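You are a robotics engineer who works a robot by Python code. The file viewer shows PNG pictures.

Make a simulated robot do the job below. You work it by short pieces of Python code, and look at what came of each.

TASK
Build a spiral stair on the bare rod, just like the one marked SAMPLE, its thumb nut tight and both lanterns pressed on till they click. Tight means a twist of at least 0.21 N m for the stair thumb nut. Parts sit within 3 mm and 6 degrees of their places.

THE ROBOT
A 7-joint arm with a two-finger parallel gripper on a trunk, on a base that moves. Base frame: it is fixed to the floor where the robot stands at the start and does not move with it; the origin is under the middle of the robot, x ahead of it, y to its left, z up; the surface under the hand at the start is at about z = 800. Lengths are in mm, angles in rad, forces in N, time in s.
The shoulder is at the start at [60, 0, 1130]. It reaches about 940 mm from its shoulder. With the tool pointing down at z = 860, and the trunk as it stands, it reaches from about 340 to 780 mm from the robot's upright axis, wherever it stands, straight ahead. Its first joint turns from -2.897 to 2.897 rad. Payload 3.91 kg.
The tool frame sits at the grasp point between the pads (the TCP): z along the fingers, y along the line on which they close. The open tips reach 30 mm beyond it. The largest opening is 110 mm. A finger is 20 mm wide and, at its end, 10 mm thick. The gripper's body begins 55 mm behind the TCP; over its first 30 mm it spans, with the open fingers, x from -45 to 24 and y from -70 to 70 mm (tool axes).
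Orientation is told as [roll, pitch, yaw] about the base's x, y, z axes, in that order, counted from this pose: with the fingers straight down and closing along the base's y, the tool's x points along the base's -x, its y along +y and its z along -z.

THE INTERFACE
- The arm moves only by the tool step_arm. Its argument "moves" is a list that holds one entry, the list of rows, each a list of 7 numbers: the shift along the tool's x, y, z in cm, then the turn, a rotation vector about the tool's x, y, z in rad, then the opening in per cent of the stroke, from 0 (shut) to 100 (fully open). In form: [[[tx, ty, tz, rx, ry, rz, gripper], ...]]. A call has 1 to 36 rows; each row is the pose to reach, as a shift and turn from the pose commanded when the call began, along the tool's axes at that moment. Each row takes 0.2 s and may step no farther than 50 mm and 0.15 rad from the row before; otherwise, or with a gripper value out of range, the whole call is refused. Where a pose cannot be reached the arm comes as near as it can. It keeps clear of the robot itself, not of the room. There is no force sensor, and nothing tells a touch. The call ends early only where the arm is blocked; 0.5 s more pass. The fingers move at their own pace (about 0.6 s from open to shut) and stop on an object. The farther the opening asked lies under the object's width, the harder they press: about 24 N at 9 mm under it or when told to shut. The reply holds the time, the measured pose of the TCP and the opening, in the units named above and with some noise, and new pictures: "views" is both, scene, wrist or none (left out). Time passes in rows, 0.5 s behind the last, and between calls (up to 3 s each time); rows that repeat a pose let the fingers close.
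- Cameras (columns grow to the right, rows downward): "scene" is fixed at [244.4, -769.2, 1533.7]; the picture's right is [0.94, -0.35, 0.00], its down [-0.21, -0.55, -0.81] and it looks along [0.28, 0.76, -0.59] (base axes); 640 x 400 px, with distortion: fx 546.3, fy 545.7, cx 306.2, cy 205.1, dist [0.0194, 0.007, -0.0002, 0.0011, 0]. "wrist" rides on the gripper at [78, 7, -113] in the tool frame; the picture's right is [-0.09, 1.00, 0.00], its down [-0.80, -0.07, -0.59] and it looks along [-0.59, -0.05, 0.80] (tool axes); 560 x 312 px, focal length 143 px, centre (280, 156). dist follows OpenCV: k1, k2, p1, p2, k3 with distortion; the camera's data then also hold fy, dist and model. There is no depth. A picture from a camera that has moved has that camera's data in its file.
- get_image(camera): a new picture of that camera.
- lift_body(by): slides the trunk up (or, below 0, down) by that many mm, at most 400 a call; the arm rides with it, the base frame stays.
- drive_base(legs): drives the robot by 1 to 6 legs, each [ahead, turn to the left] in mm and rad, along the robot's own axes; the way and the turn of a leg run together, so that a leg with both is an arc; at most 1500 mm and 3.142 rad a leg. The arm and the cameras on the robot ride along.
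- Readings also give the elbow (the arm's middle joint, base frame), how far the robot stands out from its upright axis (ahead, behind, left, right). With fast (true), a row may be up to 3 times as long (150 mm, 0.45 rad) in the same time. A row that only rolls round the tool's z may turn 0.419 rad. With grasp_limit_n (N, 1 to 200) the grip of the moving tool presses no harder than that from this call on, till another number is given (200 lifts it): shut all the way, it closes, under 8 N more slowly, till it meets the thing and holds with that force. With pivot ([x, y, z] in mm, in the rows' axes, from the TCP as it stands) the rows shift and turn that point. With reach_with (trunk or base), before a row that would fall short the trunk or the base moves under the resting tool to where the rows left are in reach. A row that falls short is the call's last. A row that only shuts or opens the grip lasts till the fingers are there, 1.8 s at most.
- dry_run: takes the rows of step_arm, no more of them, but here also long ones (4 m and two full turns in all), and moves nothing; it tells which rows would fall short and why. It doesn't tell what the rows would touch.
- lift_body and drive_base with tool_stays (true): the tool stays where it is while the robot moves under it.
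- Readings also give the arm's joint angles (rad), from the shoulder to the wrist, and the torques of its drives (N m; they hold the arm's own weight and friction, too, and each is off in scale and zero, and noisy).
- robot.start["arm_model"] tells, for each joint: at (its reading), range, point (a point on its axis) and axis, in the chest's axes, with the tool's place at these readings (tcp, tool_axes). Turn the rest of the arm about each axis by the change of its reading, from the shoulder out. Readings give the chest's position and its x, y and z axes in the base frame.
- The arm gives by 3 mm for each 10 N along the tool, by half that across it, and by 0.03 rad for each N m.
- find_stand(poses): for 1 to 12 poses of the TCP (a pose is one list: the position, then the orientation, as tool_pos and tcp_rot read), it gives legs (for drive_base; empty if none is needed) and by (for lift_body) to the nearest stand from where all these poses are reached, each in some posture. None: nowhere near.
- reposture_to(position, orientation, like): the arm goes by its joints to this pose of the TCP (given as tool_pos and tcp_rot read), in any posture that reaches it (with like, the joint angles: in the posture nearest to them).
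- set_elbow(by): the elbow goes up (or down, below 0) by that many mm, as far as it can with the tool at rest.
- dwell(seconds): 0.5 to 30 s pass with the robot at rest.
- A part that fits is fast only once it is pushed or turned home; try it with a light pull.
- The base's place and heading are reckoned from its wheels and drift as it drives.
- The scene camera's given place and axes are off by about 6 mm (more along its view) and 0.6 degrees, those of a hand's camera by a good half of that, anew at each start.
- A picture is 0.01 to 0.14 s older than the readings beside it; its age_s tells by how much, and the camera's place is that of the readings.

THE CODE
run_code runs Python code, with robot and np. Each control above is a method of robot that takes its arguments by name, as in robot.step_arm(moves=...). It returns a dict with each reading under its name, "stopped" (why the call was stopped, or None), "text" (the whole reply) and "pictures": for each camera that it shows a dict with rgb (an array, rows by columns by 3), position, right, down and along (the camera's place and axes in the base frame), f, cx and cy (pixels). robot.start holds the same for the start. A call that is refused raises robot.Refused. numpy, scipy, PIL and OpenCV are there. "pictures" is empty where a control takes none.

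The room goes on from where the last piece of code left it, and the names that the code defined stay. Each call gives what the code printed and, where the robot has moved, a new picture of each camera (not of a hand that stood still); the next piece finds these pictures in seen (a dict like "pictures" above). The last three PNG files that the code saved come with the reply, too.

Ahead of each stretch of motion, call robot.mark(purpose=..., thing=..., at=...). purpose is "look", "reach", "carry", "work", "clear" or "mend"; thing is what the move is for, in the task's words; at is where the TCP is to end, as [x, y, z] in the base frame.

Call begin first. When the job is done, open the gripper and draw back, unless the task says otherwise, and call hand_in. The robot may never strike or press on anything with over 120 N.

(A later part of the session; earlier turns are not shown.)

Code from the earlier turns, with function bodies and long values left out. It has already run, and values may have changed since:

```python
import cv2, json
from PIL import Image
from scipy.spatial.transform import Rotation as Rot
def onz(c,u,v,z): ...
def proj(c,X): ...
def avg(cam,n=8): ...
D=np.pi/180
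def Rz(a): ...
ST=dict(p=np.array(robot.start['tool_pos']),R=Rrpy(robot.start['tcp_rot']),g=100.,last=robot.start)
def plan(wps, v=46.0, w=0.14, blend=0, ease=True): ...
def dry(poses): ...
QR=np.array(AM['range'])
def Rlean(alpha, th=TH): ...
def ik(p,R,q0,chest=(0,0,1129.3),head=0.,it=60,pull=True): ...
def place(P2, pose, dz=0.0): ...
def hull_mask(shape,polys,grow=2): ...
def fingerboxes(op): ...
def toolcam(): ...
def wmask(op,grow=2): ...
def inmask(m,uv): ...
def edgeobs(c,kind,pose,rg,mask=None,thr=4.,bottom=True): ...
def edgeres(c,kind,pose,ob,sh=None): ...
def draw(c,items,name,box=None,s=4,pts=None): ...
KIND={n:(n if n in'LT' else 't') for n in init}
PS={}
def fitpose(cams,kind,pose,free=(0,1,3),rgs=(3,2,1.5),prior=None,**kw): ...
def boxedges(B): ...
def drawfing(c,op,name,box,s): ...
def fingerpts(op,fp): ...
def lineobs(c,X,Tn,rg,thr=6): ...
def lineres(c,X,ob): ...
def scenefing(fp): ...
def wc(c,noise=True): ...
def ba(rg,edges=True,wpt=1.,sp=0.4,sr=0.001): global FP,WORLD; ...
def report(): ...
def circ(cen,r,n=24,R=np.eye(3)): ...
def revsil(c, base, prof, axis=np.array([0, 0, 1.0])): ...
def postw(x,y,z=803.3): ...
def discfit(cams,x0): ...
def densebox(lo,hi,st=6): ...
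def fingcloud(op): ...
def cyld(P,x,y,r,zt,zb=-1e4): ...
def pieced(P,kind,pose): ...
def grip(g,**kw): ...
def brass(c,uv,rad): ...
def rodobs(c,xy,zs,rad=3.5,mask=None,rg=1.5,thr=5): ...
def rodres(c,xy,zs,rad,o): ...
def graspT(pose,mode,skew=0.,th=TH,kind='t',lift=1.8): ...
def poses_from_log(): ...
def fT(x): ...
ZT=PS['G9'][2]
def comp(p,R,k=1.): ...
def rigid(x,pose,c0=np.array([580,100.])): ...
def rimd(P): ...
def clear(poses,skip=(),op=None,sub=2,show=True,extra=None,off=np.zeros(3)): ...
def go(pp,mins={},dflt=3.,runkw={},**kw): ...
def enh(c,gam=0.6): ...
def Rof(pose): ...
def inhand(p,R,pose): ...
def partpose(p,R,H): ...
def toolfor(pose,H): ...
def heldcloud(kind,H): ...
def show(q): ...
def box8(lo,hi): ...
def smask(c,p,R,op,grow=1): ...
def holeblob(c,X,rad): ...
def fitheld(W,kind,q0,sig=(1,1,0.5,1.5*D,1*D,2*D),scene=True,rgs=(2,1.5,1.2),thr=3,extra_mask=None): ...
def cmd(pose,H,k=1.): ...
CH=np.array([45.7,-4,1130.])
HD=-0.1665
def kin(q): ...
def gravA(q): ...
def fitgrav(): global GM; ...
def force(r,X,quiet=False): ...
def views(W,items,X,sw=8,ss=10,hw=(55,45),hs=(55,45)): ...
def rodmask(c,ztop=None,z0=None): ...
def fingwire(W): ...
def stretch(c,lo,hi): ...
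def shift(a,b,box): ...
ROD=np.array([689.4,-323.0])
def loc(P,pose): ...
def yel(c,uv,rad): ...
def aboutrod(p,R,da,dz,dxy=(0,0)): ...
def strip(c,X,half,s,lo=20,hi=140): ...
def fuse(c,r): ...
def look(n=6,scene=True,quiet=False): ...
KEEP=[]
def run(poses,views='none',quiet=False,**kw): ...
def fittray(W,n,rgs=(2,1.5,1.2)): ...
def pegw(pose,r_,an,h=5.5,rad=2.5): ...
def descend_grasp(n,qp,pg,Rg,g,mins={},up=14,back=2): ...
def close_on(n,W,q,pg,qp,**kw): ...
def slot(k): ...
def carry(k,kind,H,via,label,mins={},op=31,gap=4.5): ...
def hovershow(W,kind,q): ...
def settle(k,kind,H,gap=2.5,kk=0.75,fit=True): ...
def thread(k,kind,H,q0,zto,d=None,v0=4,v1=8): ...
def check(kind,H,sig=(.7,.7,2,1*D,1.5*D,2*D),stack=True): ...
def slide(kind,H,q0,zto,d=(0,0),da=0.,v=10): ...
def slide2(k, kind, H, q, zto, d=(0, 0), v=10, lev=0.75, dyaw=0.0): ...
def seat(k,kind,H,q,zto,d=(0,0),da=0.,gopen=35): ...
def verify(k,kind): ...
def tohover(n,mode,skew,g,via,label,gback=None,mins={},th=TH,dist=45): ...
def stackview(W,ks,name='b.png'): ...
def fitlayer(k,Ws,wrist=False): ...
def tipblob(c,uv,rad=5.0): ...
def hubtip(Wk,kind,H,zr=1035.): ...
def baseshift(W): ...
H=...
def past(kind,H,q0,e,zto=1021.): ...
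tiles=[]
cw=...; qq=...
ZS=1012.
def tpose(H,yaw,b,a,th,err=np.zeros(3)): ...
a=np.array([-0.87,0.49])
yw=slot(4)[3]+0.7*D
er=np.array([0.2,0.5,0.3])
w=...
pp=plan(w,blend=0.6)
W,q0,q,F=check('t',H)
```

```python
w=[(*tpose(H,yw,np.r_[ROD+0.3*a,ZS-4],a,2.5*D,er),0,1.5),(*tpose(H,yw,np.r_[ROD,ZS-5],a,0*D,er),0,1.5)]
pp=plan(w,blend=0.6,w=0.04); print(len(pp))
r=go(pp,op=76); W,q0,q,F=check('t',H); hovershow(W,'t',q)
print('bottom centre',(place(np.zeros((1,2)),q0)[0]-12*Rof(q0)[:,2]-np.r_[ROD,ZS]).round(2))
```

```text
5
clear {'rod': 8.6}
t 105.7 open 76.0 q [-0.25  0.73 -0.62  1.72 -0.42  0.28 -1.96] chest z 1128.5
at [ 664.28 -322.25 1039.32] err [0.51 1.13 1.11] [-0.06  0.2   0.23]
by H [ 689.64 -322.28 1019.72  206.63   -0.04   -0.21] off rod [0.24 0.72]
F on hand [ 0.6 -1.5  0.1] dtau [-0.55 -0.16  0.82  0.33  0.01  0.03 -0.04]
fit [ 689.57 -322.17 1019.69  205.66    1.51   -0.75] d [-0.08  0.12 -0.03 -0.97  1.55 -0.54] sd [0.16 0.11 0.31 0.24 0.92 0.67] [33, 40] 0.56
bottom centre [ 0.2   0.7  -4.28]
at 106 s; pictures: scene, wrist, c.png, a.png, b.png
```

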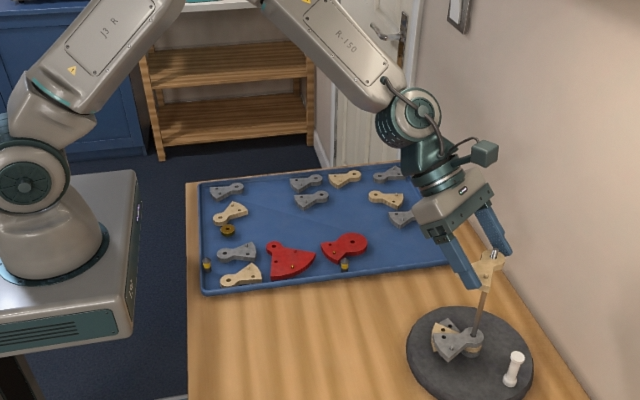

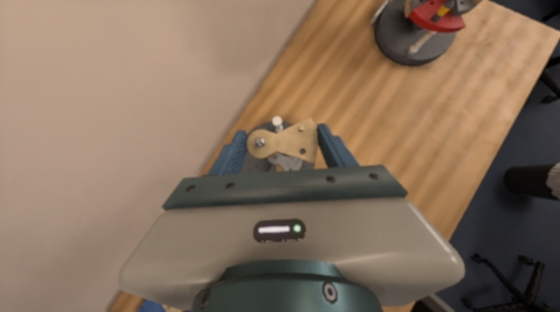

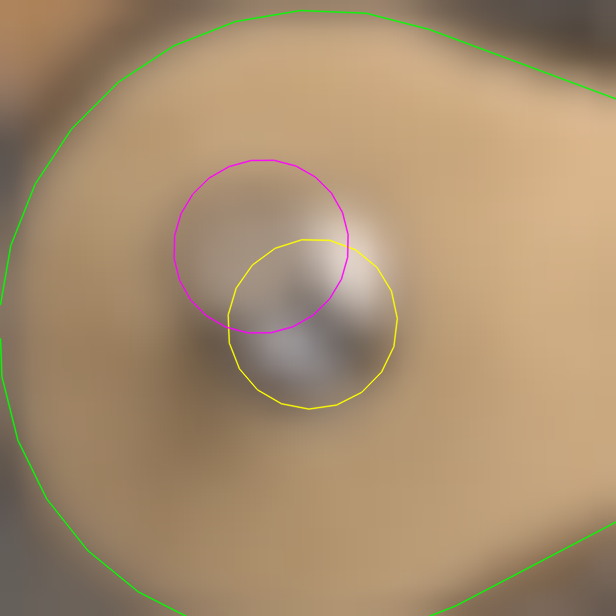

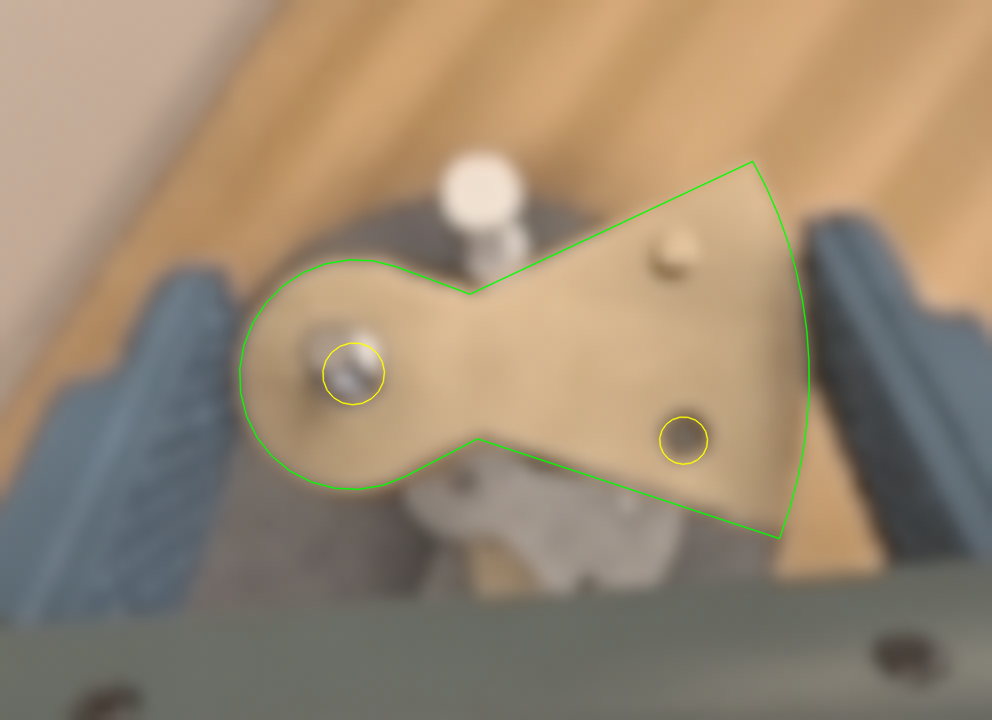

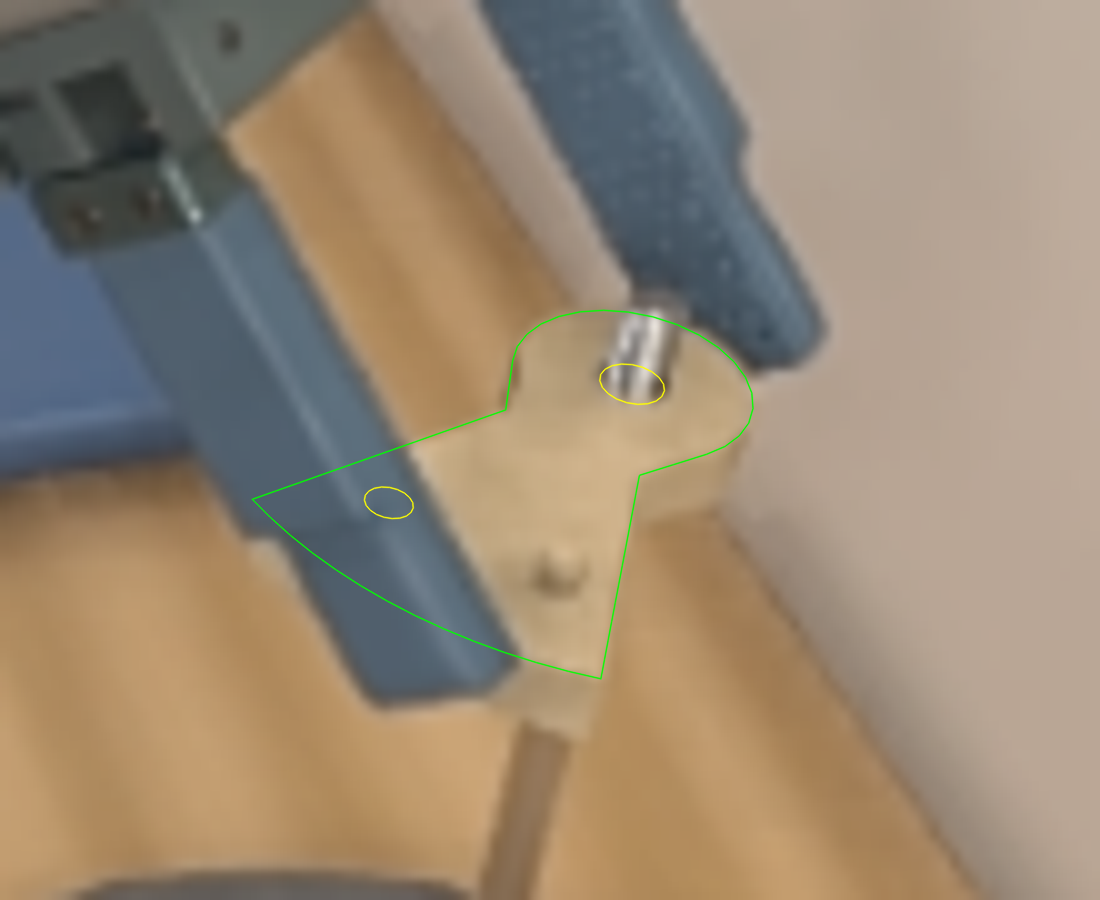

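```python
W,q0,q,F=slide2(4,'t',H,q,slot(4)[2]+8.5,v=14,lev=0.3,dyaw=0.7*D)
print('dyaw',((q[3]-slot(4)[3])/D+180)%360-180)
views(W,[('t',q),('t',slot(3))],place(np.array([[20.,0]]),q)[0],hw=(62,45))
```

```text
clear {'t3': 11.1, 'rod': 11.7}
t 108.5 open 76.0 q [-0.28  1.05 -0.67  1.71 -0.38  0.03 -1.79] chest z 1128.6
at [ 664.53 -322.53  895.51] err [0.76 1.41 1.18] [-0.05 -0.17 -0.18]
by H [ 690.02 -322.24  876.07  206.97   -0.33    0.36] off rod [0.62 0.76]
F on hand [-0.2 -1.1 -1. ] dtau [-1.06 -0.05  0.12 -0.45  0.11 -0.09  0.04]
fit [ 689.79 -322.29  875.79  206.78    1.2     0.31] d [-0.23 -0.05 -0.28 -0.19  1.53 -0.05] sd [0.17 0.12 0.35 0.25 1.02 0.7 ] [30, 39] 0.36
dyaw 1.0790650928861965
at 109 s; pictures: scene, wrist, a.png, b.png
```

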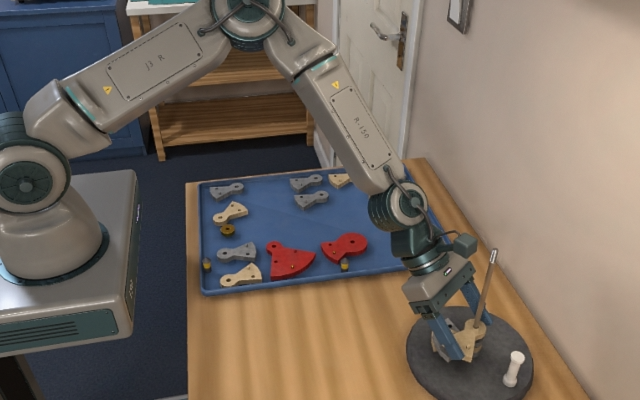

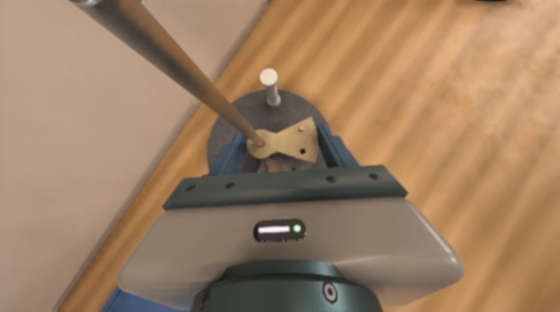

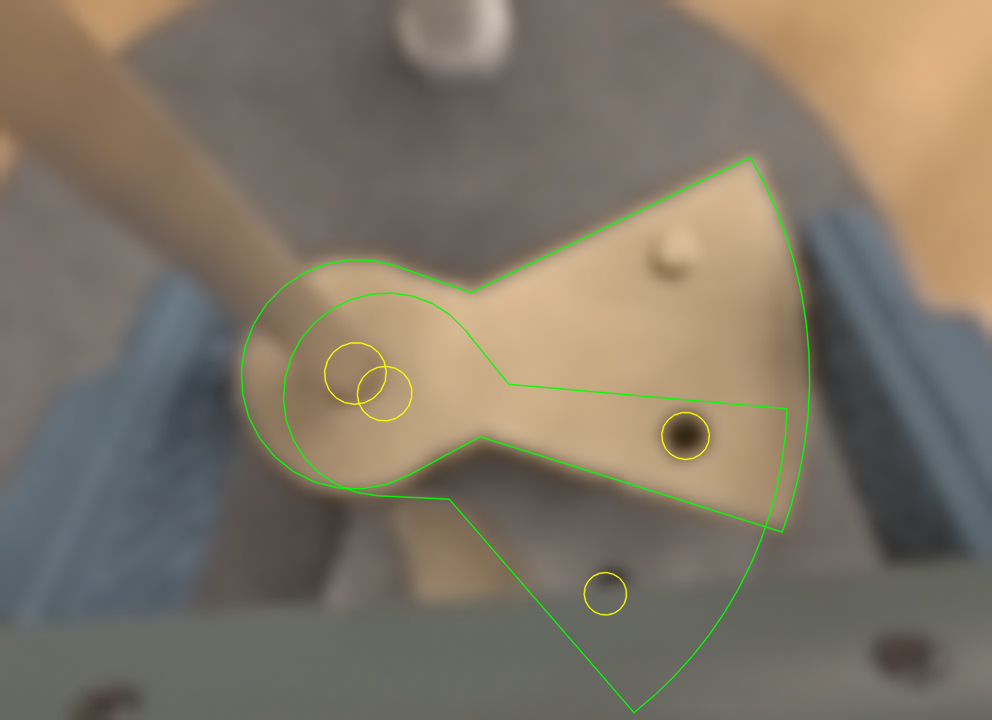

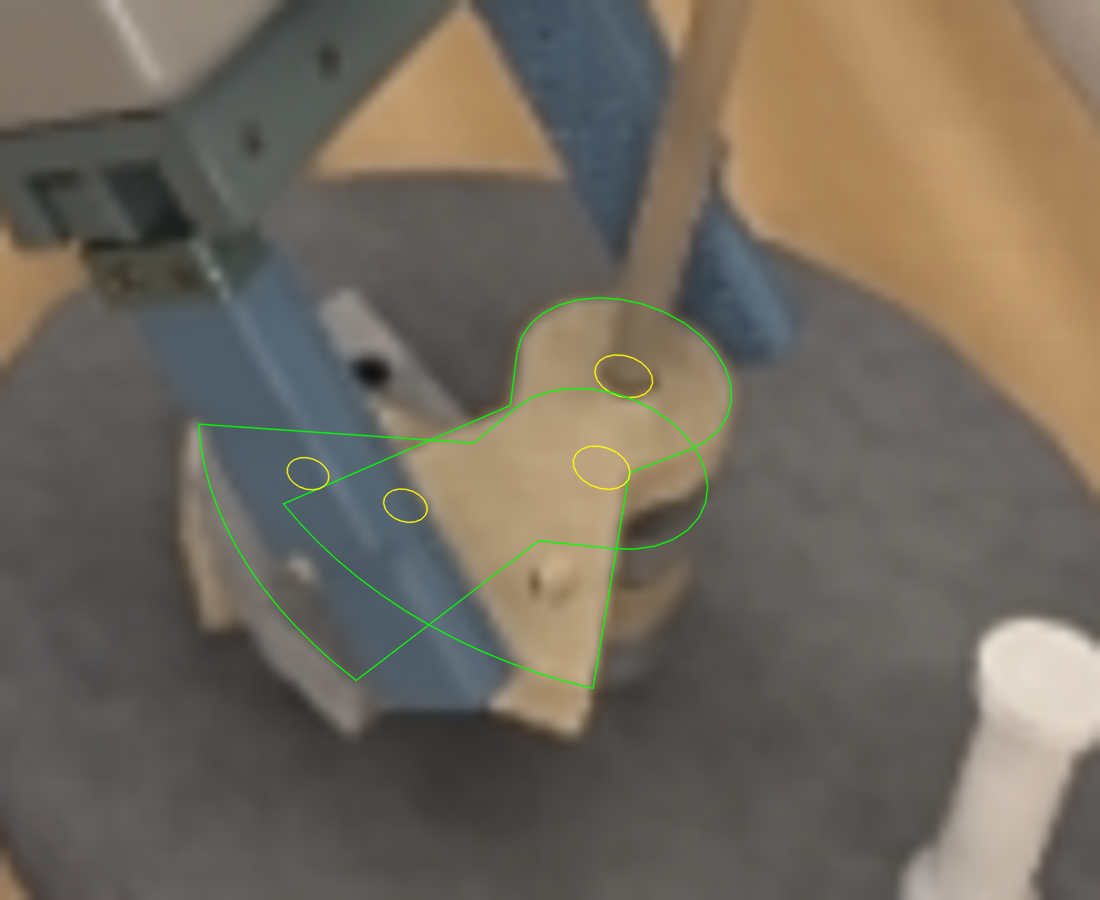

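```python
W,q=seat(4,'t',H,q,slot(4)[2]-0.3,gopen=80)
```

```text
t 109.8 open 76.0 q [-0.28  1.07 -0.67  1.7  -0.37  0.02 -1.78] chest z 1128.6
at [ 665.06 -322.71  887.56] err [1.29 1.23 2.02] [-0.01 -0.25 -0.13]
by H [ 690.57 -322.39  868.16  207.01   -0.32    0.45]
F on hand [-0.5 -0.2  1.9] dtau [-0.64  1.53  0.61  0.29  0.03  0.04  0.01]
t 110.6 open 88.0 q [-0.27  1.07 -0.66  1.7  -0.38  0.02 -1.79] chest z 1128.5
at [ 664.62 -322.09  886.89] err [0.85 1.85 1.35] [0.17 0.17 0.32]
fit [ 689.15 -322.33  868.54  207.09    1.45    2.69] d [-0.25  0.67  0.24  1.39  1.45  3.69] sd [0.19 0.13 0.36 0.26 1.2  0.74] [44, 42] 0.6
SEAT: hub dz 1.24 hole dz -1.15 dyaw 1.39
at 111 s; pictures: scene, wrist, a.png, b.png
```

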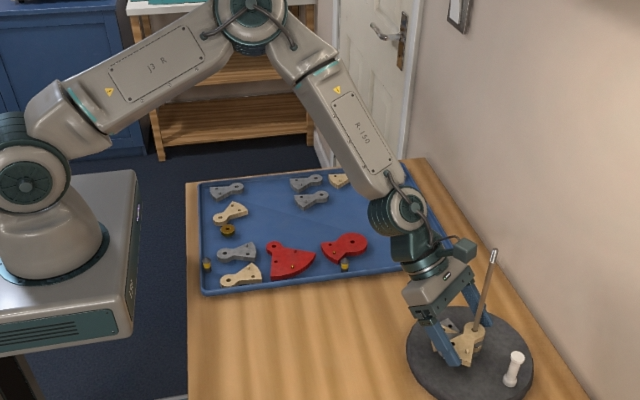

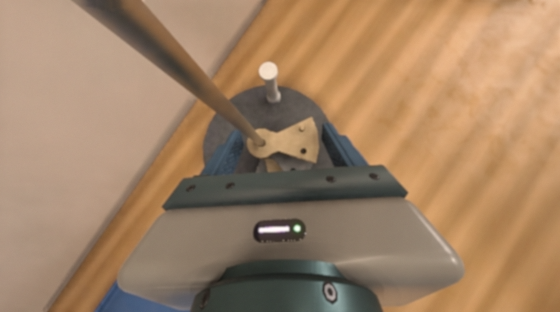

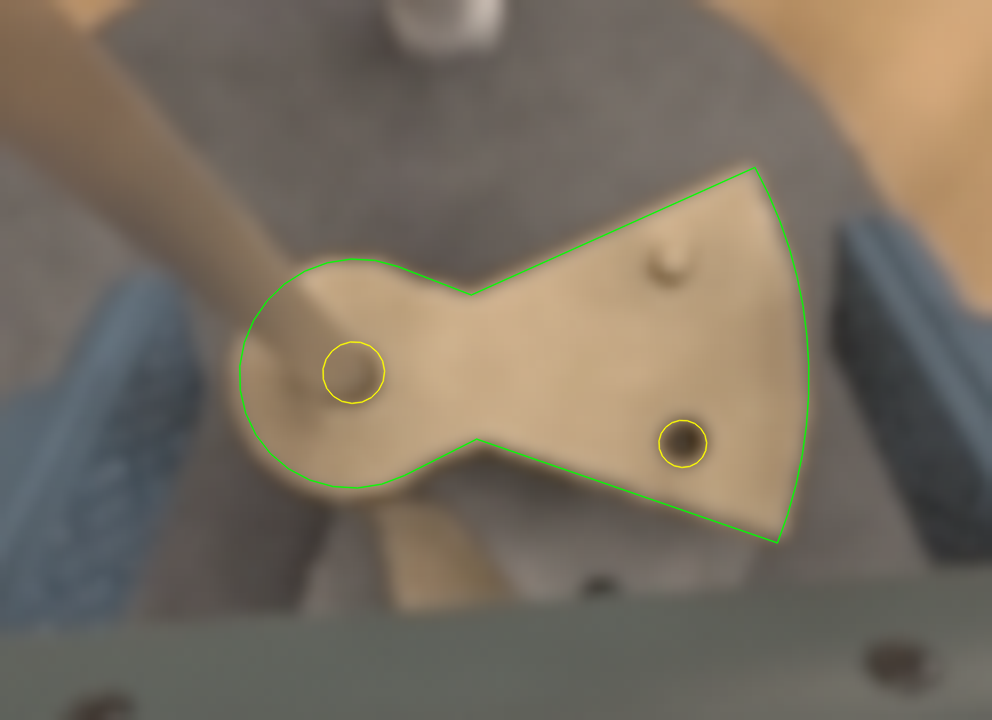

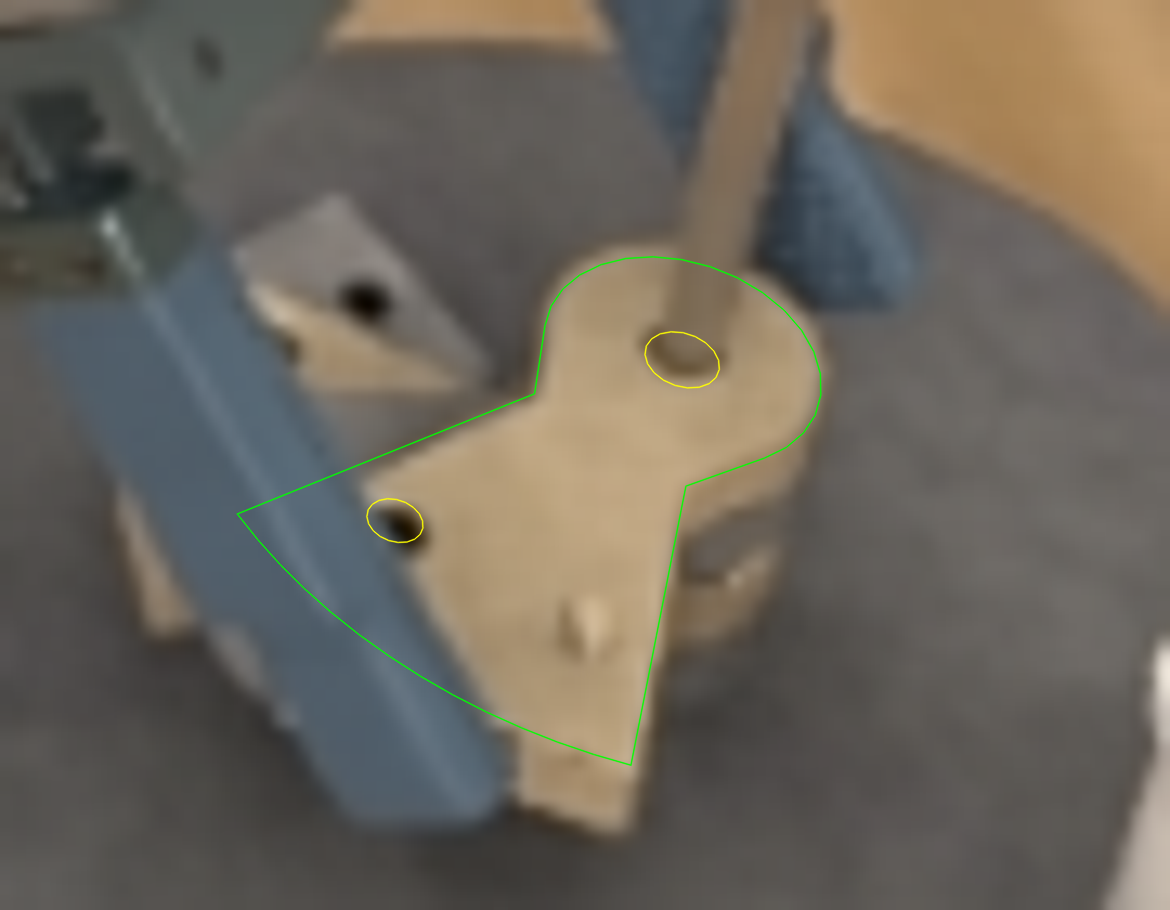

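```python
PS['t4']=slot(4); KIND['t4']='t'
robot.mark(purpose='clear',thing='fourth tread',at=list(map(float,ST['p']-45*ST['R'][:,2])))
W,qp=tohover('G7','LW',-10,82,[([625,-150,950],Rlean(105),82),([610,120,920],Rlean(88),82)],'fifth tread (grey)')
q4,dev=fitlayer(4,[W]); stackview(W,[3,4])
```

```text
clear {'t4': 3.8, 't3': 7.4, 'rod': 13.1, 't2': 17.3}
t 114.8 open 90.0 q [-1.16  1.26 -0.74  1.3   0.13  1.2  -1.02] chest z 1129.8
at [609.33 189.38 875.53] err [-0.39  1.11  1.46] [-0.07  0.09  0.29]
G7 [629.74 167.57 815.59 184.1 ] moved [-0.96 -0.38  0.    0.14] 0.16 43
layer 4 hub off [-1.17  0.24] dyaw 2.51 peg r 46.7 peg dev 1.31 0.34 69
scene: layer 4 dz -0.82 dyaw 1.13 0.39 67
at 115 s; pictures: scene, wrist, a.png, b.png
```

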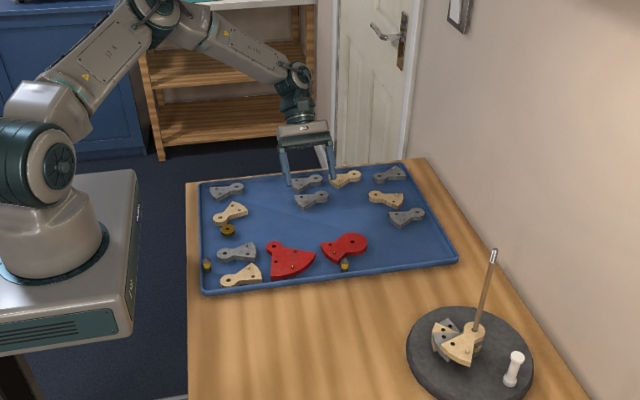

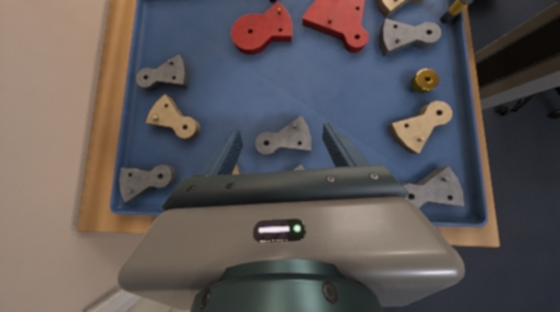

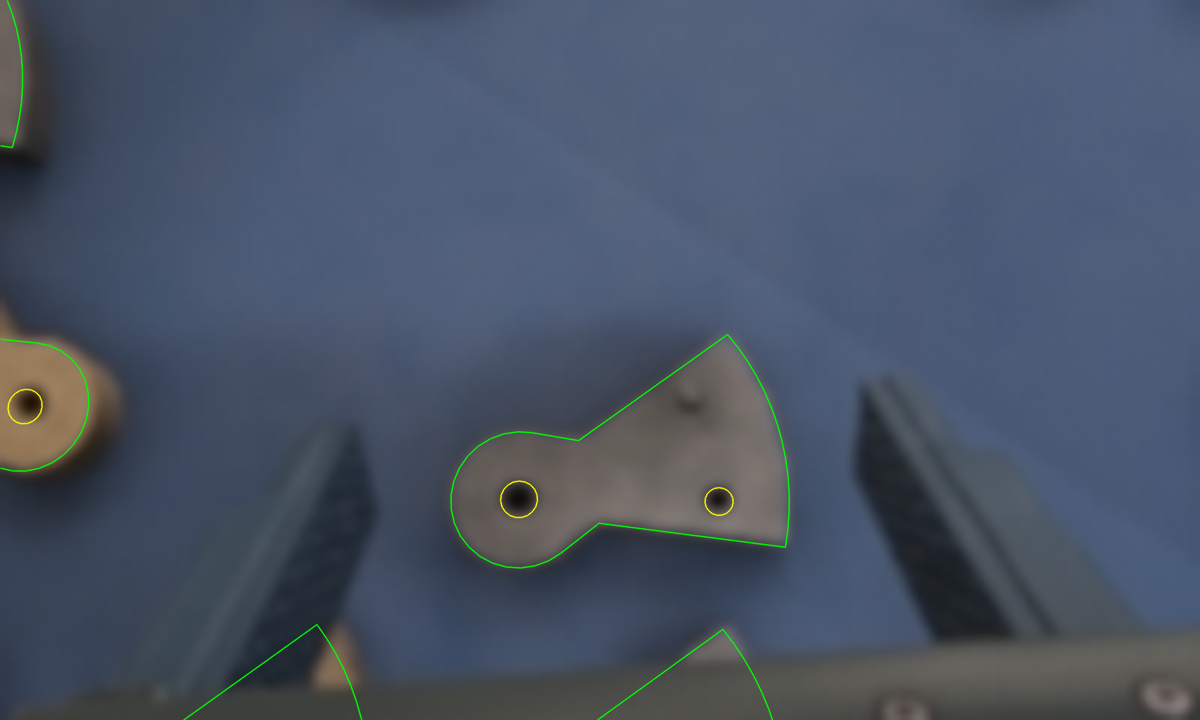

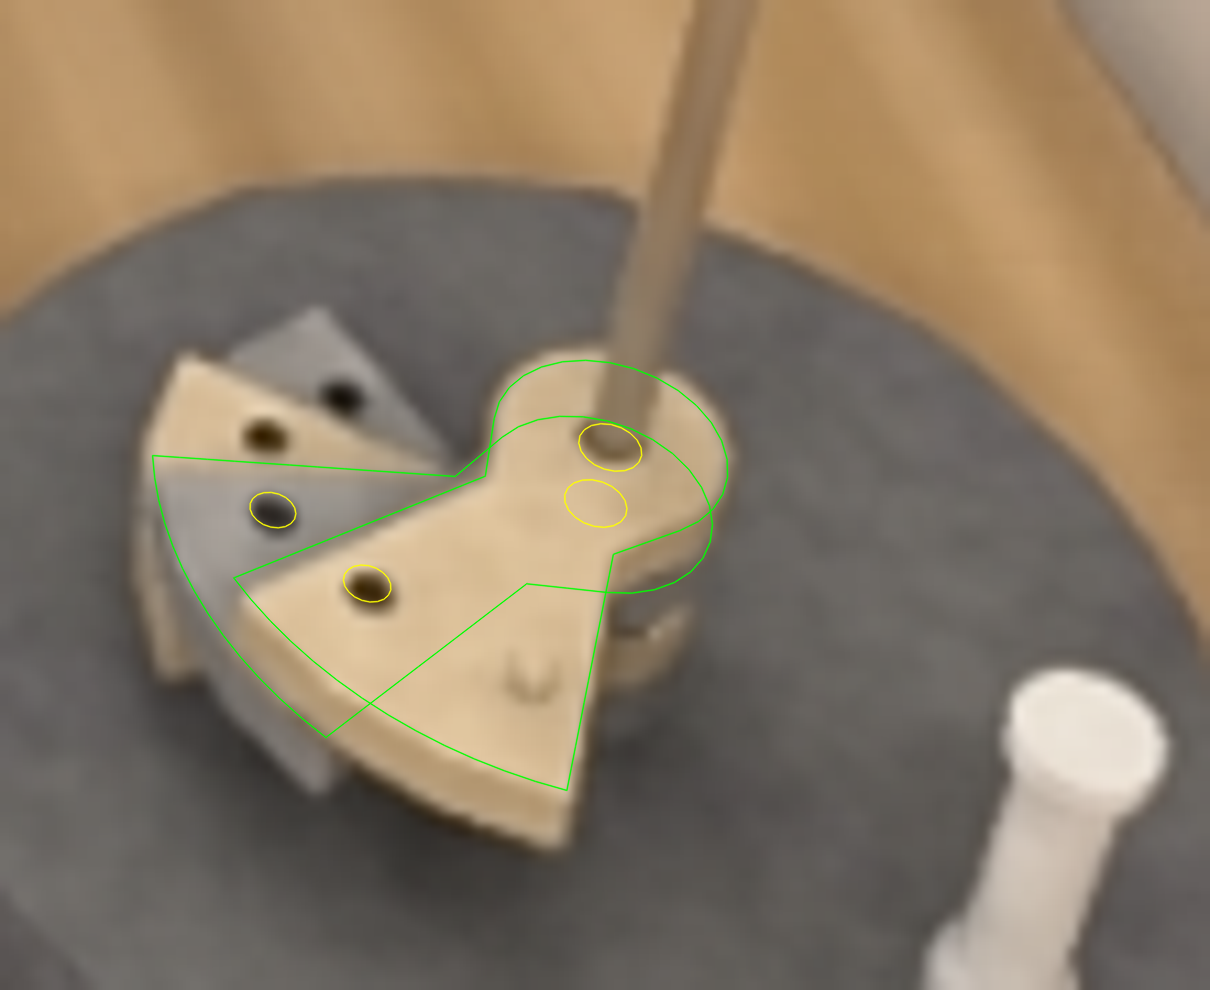

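```python
pg,Rg=graspT(qp,'LW',-10)
W,q=descend_grasp('G7',qp,pg,Rg,79)
W,q,H=close_on('G7',W,q,pg,qp)
views(W,[('t',np.r_[q[:2],ZT,q[3]])],place(np.array([[20.,0]]),q)[0],hw=(62,45))
```

```text
clear {'floor': 1.7, 'G7': 4.5, 'B5': 16.7}
t 116.3 open 86.6 q [-1.13  1.33 -0.7   1.28  0.15  1.14 -0.99] chest z 1129.8
at [607.67 181.4  834.6 ] err [-0.87 -0.    1.69] [ 0.22 -0.    0.1 ]
off target [-0.49 -1.11  0.23]
G7 [629.78 166.4  815.59 184.18] moved [ 0.05 -1.17  0.    0.08] 0.19 38
centre by [ 0.54 -0.06 -0.22]
t 117.3 open 76.7 q [-1.13  1.33 -0.7   1.28  0.14  1.15 -0.99] chest z 1129.8
at [608.33 181.87 833.96] err [-0.75  0.52  1.27] [0.07 0.04 0.06]
fit [629.57 166.98 815.61 184.42   0.    -0.02] d [-0.22  0.58  0.03  0.24  0.   -0.02] sd [0.16 0.15 0.19 0.27 0.2  0.2 ] [30] 0.39
H [ -2.93 -22.7   22.05] corner z 804.94
at 117 s; pictures: scene, wrist, a.png, b.png
```

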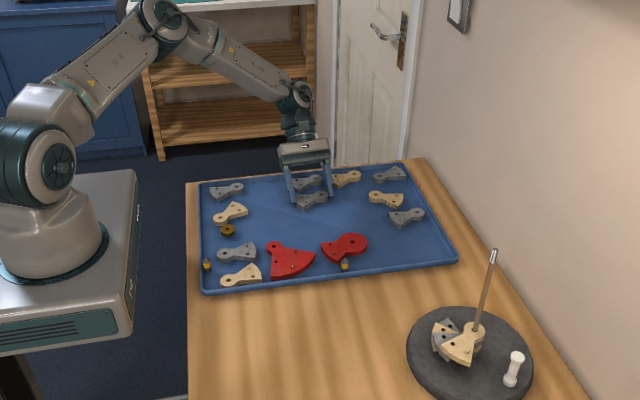

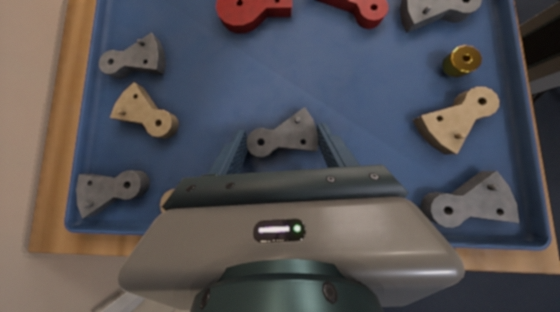

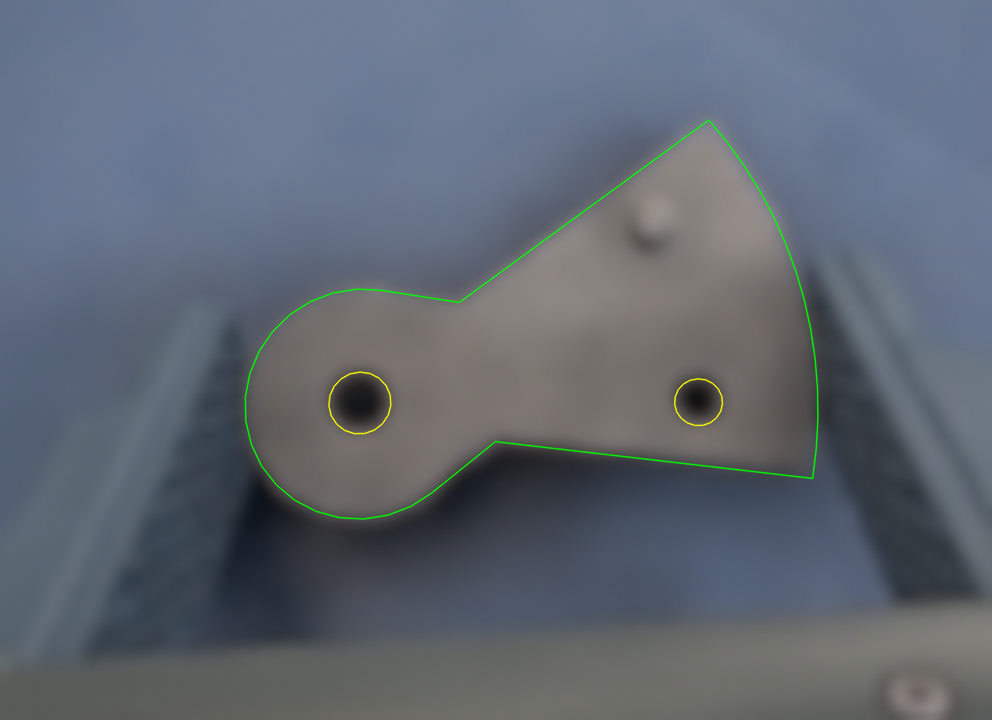

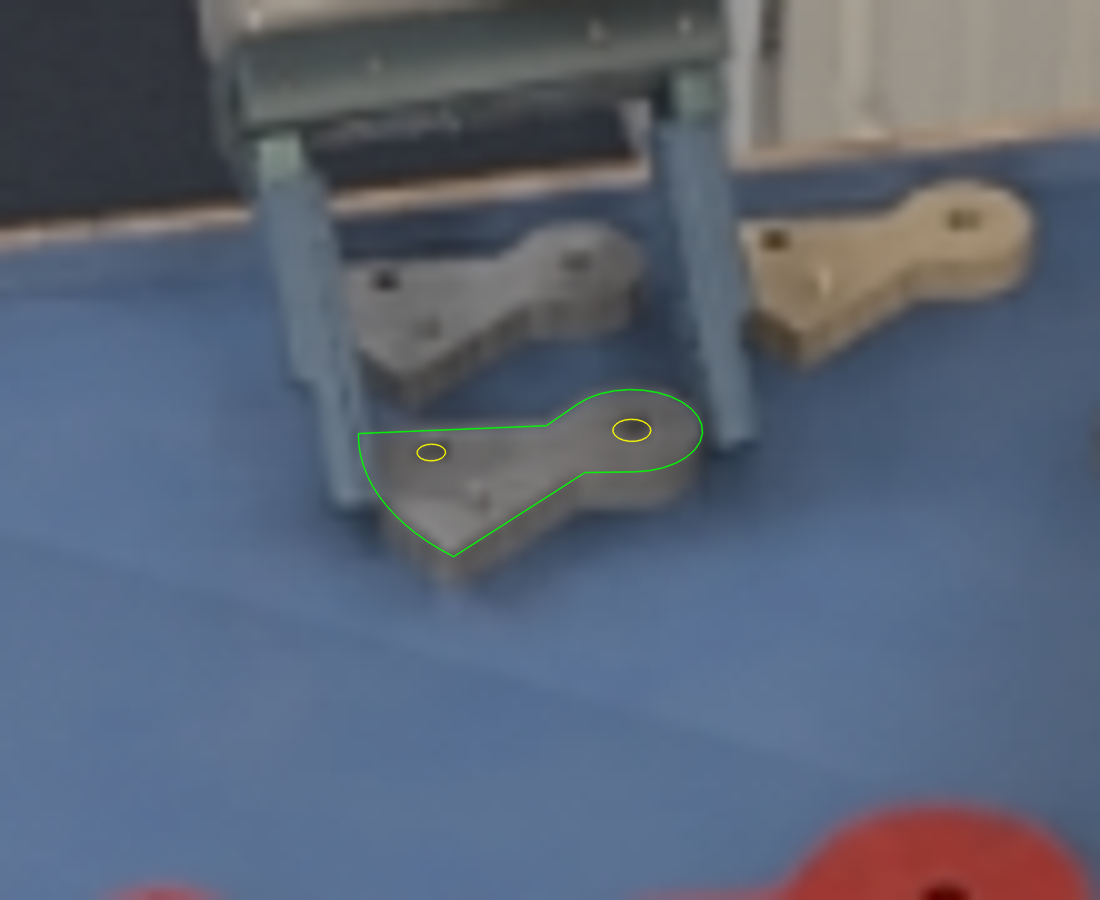

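```python
EH=np.array([-0.2,0.3,0.8]); PS.pop('G7')
W,q0=carry(5,'t',H,[([610,60,960],Rlean(95),0),([630,-200,1075],Rlean(125),0)],'fifth tread (grey)',op=76.7)
q,obs=fitheld(W,'t',q0); print('off rod H',(q0[:2]-ROD).round(2),'fit',(q[:2]-ROD).round(2)); hovershow(W,'t',q)
```

```text
held-rod 20.6 rows 18
clear {'floor': 3.1, 'rod': 12.6}
t 121.6 open 0.2 q [ 0.02  0.57 -0.33  1.78 -0.48  0.15 -2.32] chest z 1129.3
at [ 664.7  -328.88 1072.29] err [-0.    1.68  3.22] [-0.06  0.15  0.23]
by H [ 689.52 -321.54 1053.85  235.93   -0.09   -0.13]
fit [ 688.75 -320.52 1053.47  235.47    0.03    1.82] d [-0.77  1.03 -0.39 -0.46  0.12  1.96] sd [0.3  0.3  0.45 0.41 0.94 0.65] [16, 13] 1.0
off rod H [0.12 1.46] fit [-0.65  2.48]
at 122 s; pictures: scene, wrist, c.png, a.png, b.png
```

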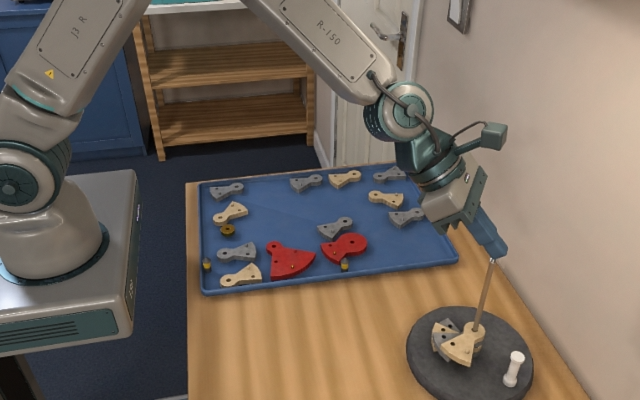

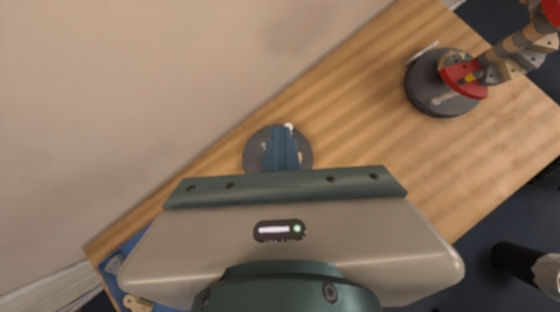

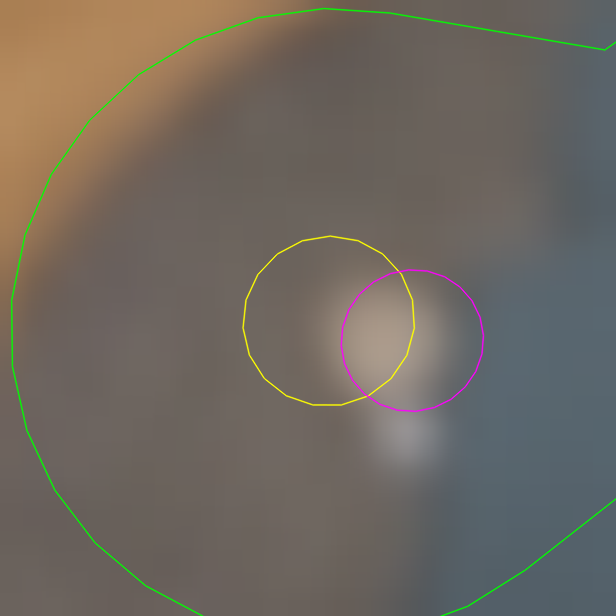

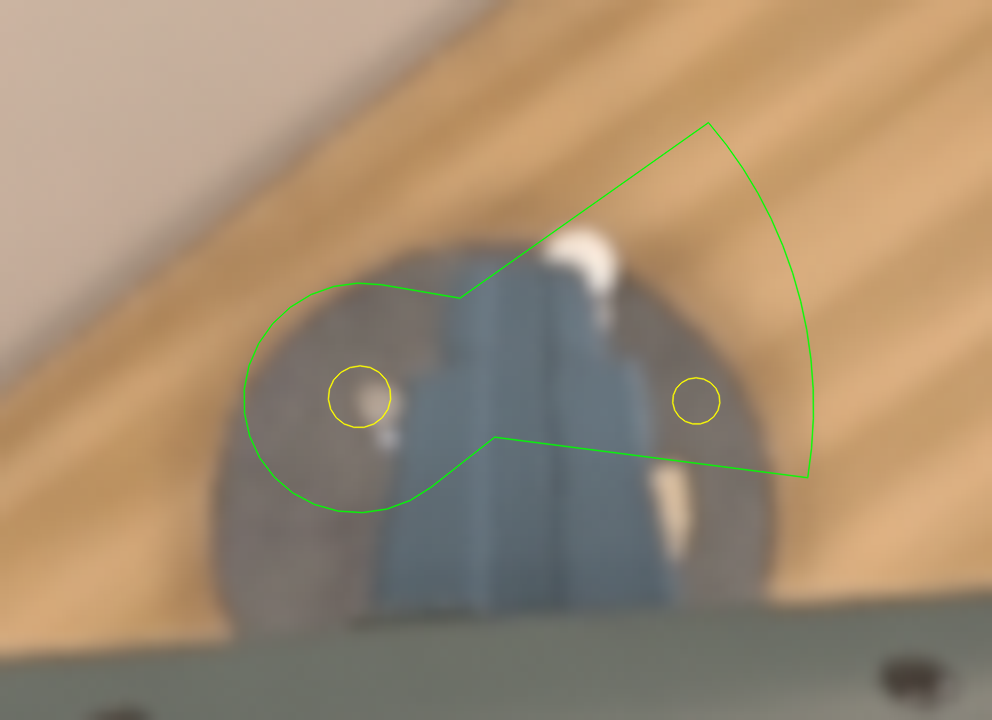

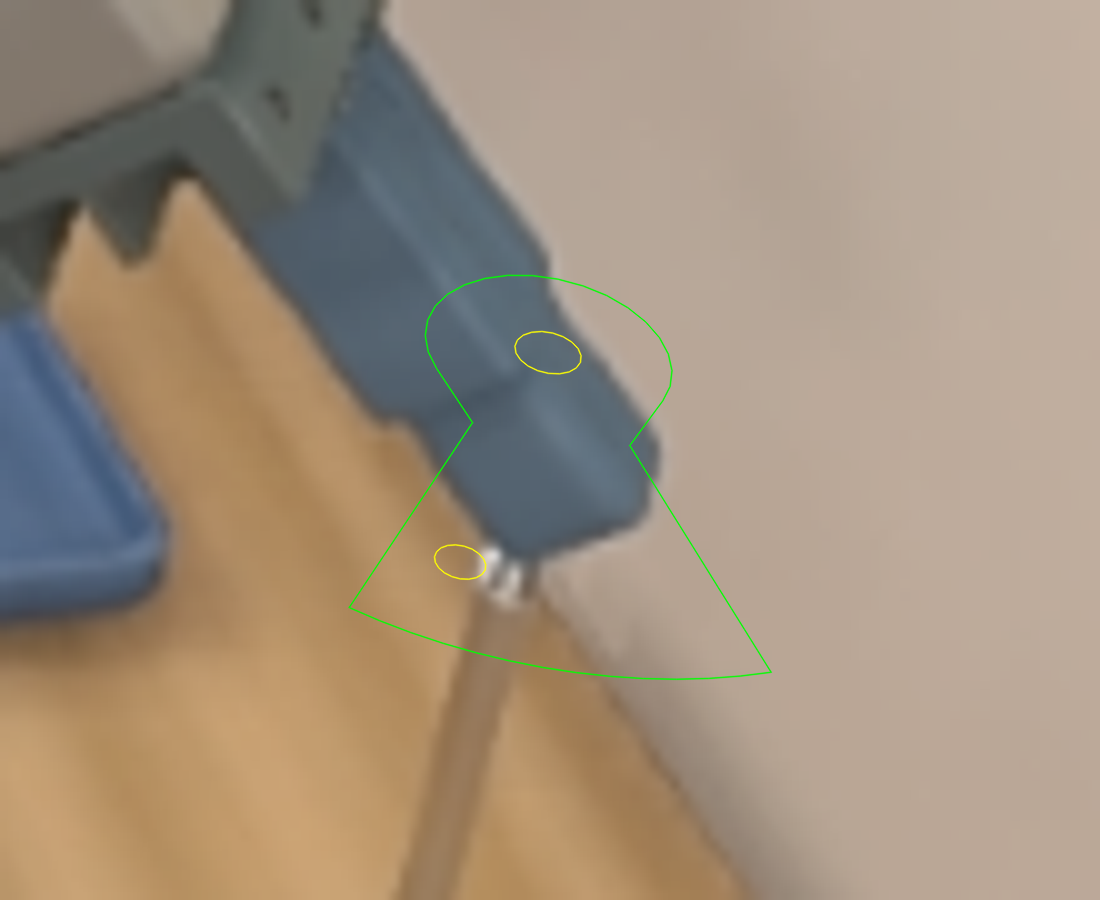

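```python
cs=wc(avg('scene',12)) if False else wc(KEEP[-1]['scene'])
print(onz(cs,347,221,ZT),onz(cs,322,230,ZT))
draw(enh(cs,0.8),[(KIND[k],PS[k]) for k in ('T','L')],'a.png',(290,200,390,280),11)
```

```text
[645.35853264  59.22246884 815.58808133] [584.70820205  50.44205031 815.58808133]
at 122 s; pictures: a.png
```

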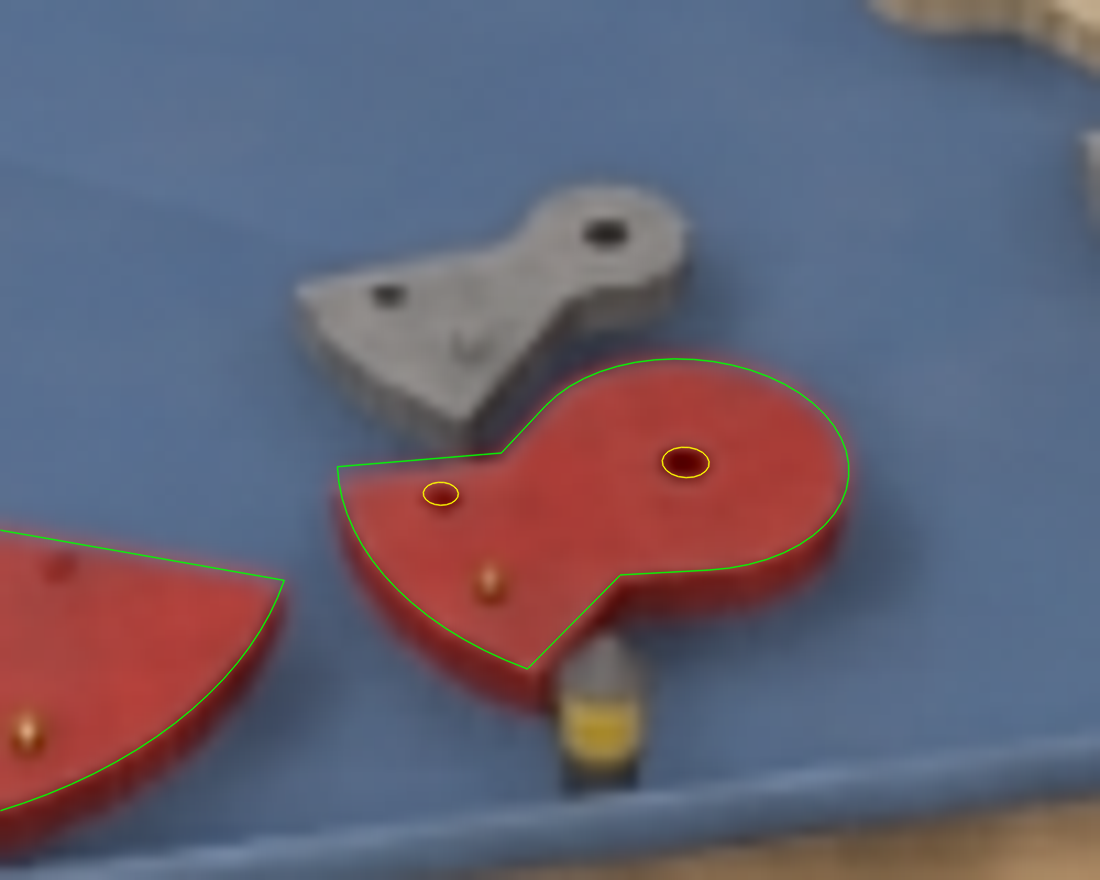

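```python
hb=onz(cs,345,221.2,ZT); ho=onz(cs,325.3,226.8,ZT); yw=np.arctan2(*(ho-hb)[1::-1])+15*D
q,e,n=fitpose([(cs,np.zeros(cs['rgb'].shape[:2],bool))],'t',np.r_[hb[:2],ZT,yw],rgs=(2,1.5,1.2),thr=3); print(show(q),e,n)
PS['G7']=q; KIND['G7']='t'
for j in robot.start['arm_model']['joints'] if isinstance(robot.start['arm_model'],dict) and 'joints' in robot.start['arm_model'] else []: print(j)
ST['g']=0
for sk in (0,5,10,15):
    pg,Rg=graspT(q,'Bk',sk); Hh=inhand(pg,Rg,q); ps,Rs=toolfor(slot(5),Hh); ph,_=toolfor(np.r_[ROD,1055,slot(5)[3]],Hh)
    sv=dict(ST); ST.update(p=ph,R=Rs,g=30); print(sk,end=' '); clear([(ph,Rs,30),((ph+ps)/2,Rs,30),(ps,Rs,35)],sub=4); ST.update(p=pg,R=Rg,g=35); clear([(pg,Rg,35)]); ST.update(sv)
```

```text
[641.11  59.37 815.59 197.25] 0.18027000899058596 62
0 clear {'t4': 3.7, 'wall': 11.4, 'rod': 12.5, 't3': 13.8}
clear {'floor': 1.8, 'G7': 3.3, 'T': 6.3}
5 clear {'t4': 3.4, 'rod': 12.5, 't3': 13.8}
clear {'floor': 1.8, 'G7': 3.4, 'T': 6.7}
10 clear {'t4': 3.1, 'rod': 12.5, 't3': 13.8}
clear {'floor': 1.8, 'G7': 3.3, 'T': 7.5}
15 clear {'t4': 2.7, 'rod': 12.5, 't3': 13.8}
clear {'floor': 1.8, 'G7': 3.3, 'T': 8.7}
at 122 s; pictures: none, as the robot has not moved
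```

```python
print(QR)
pg,Rg=graspT(PS['G7'],'Bk',12); pre=pg+[0,0,34]-8*Rg[:,2]
pb=ST['p']-30*ST['R'][:,2]
pp=plan([(pb,ST['R'],5,30),([645,-160,1050],Rlean(90),30),([660,40,920],Rlean(35),40),(pre,Rg,40,35)],blend=2)
print(len(pp),dry(pp)); clear(pp)
q=ST['last']['joint angles']
for p,R,g in pp[::3]+[pp[-1],(pg,Rg,0)]:
    q,e1,e2=ik(p,R,q,CH,HD); print(q.round(2),round(e1,1))
```

```text
[[-2.86234  2.86234]
 [-1.46608  2.05949]
 [-2.56563  2.56563]
 [ 0.03491  2.56563]
 [-2.86234  2.86234]
 [-2.00713  2.00713]
 [-3.00197  3.00197]]
18 every row is in reach
clear {'rod': 11.7}
[ 0.25  0.53 -0.03  1.79 -1.05  0.24 -1.84] 0.0
[ 0.11  0.5  -0.    1.84 -1.16  0.52 -1.43] 0.0
[-0.09  0.59  0.    1.74 -0.98  0.91 -1.11] 0.0
[-0.24  0.78  0.    1.52 -0.74  1.23 -0.85] 0.0
[-0.32  1.01  0.    1.22 -0.48  1.49 -0.58] 0.0
[-0.39  1.24 -0.05  0.92 -0.21  1.67 -0.33] 0.0
[-0.4   1.31 -0.04  0.85 -0.16  1.68 -0.26] 0.0
[-0.39  1.38 -0.03  0.84 -0.17  1.64 -0.25] 0.0
at 122 s; pictures: scene, wrist
```

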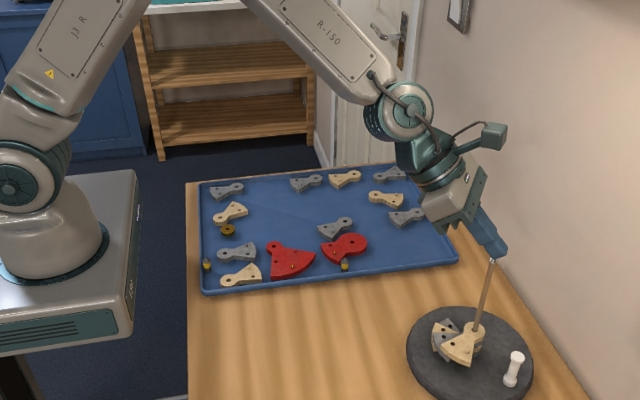

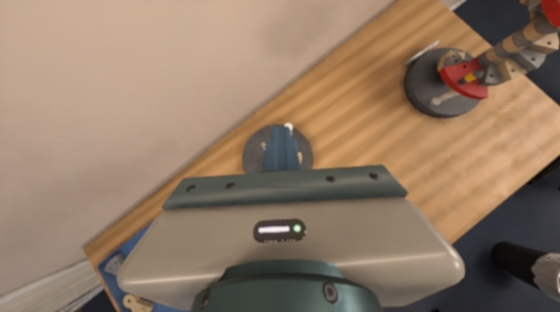

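```python
robot.mark(purpose='mend',thing='fifth tread (grey), dropped in the tray',at=list(map(float,pg)))
r=go(pp); W=look(); qp=fittray(W,'G7'); fittray(W,'T')
draw(wc(W),[(KIND[k],PS[k]) for k in PS if k!='G7']+[('t',qp)],'a.png',(180,60,380,180),6)
```

```text
clear {'rod': 11.7}
t 125.6 open 44.1 q [-0.65  1.4  -0.71  0.85  0.4   1.72 -0.54] chest z 1128.9
at [658.04  67.74 876.46] err [ 1.23 -0.42  2.14] [-0.07  0.08 -0.12]
G7 [639.49  58.75 815.59 197.45] moved [-1.62 -0.62  0.    0.2 ] 0.15 43
T [625.34  -9.21 815.59 192.17] moved [-2.15 -1.87  0.    2.33] 0.21 61
at 126 s; pictures: scene, wrist, a.png
```

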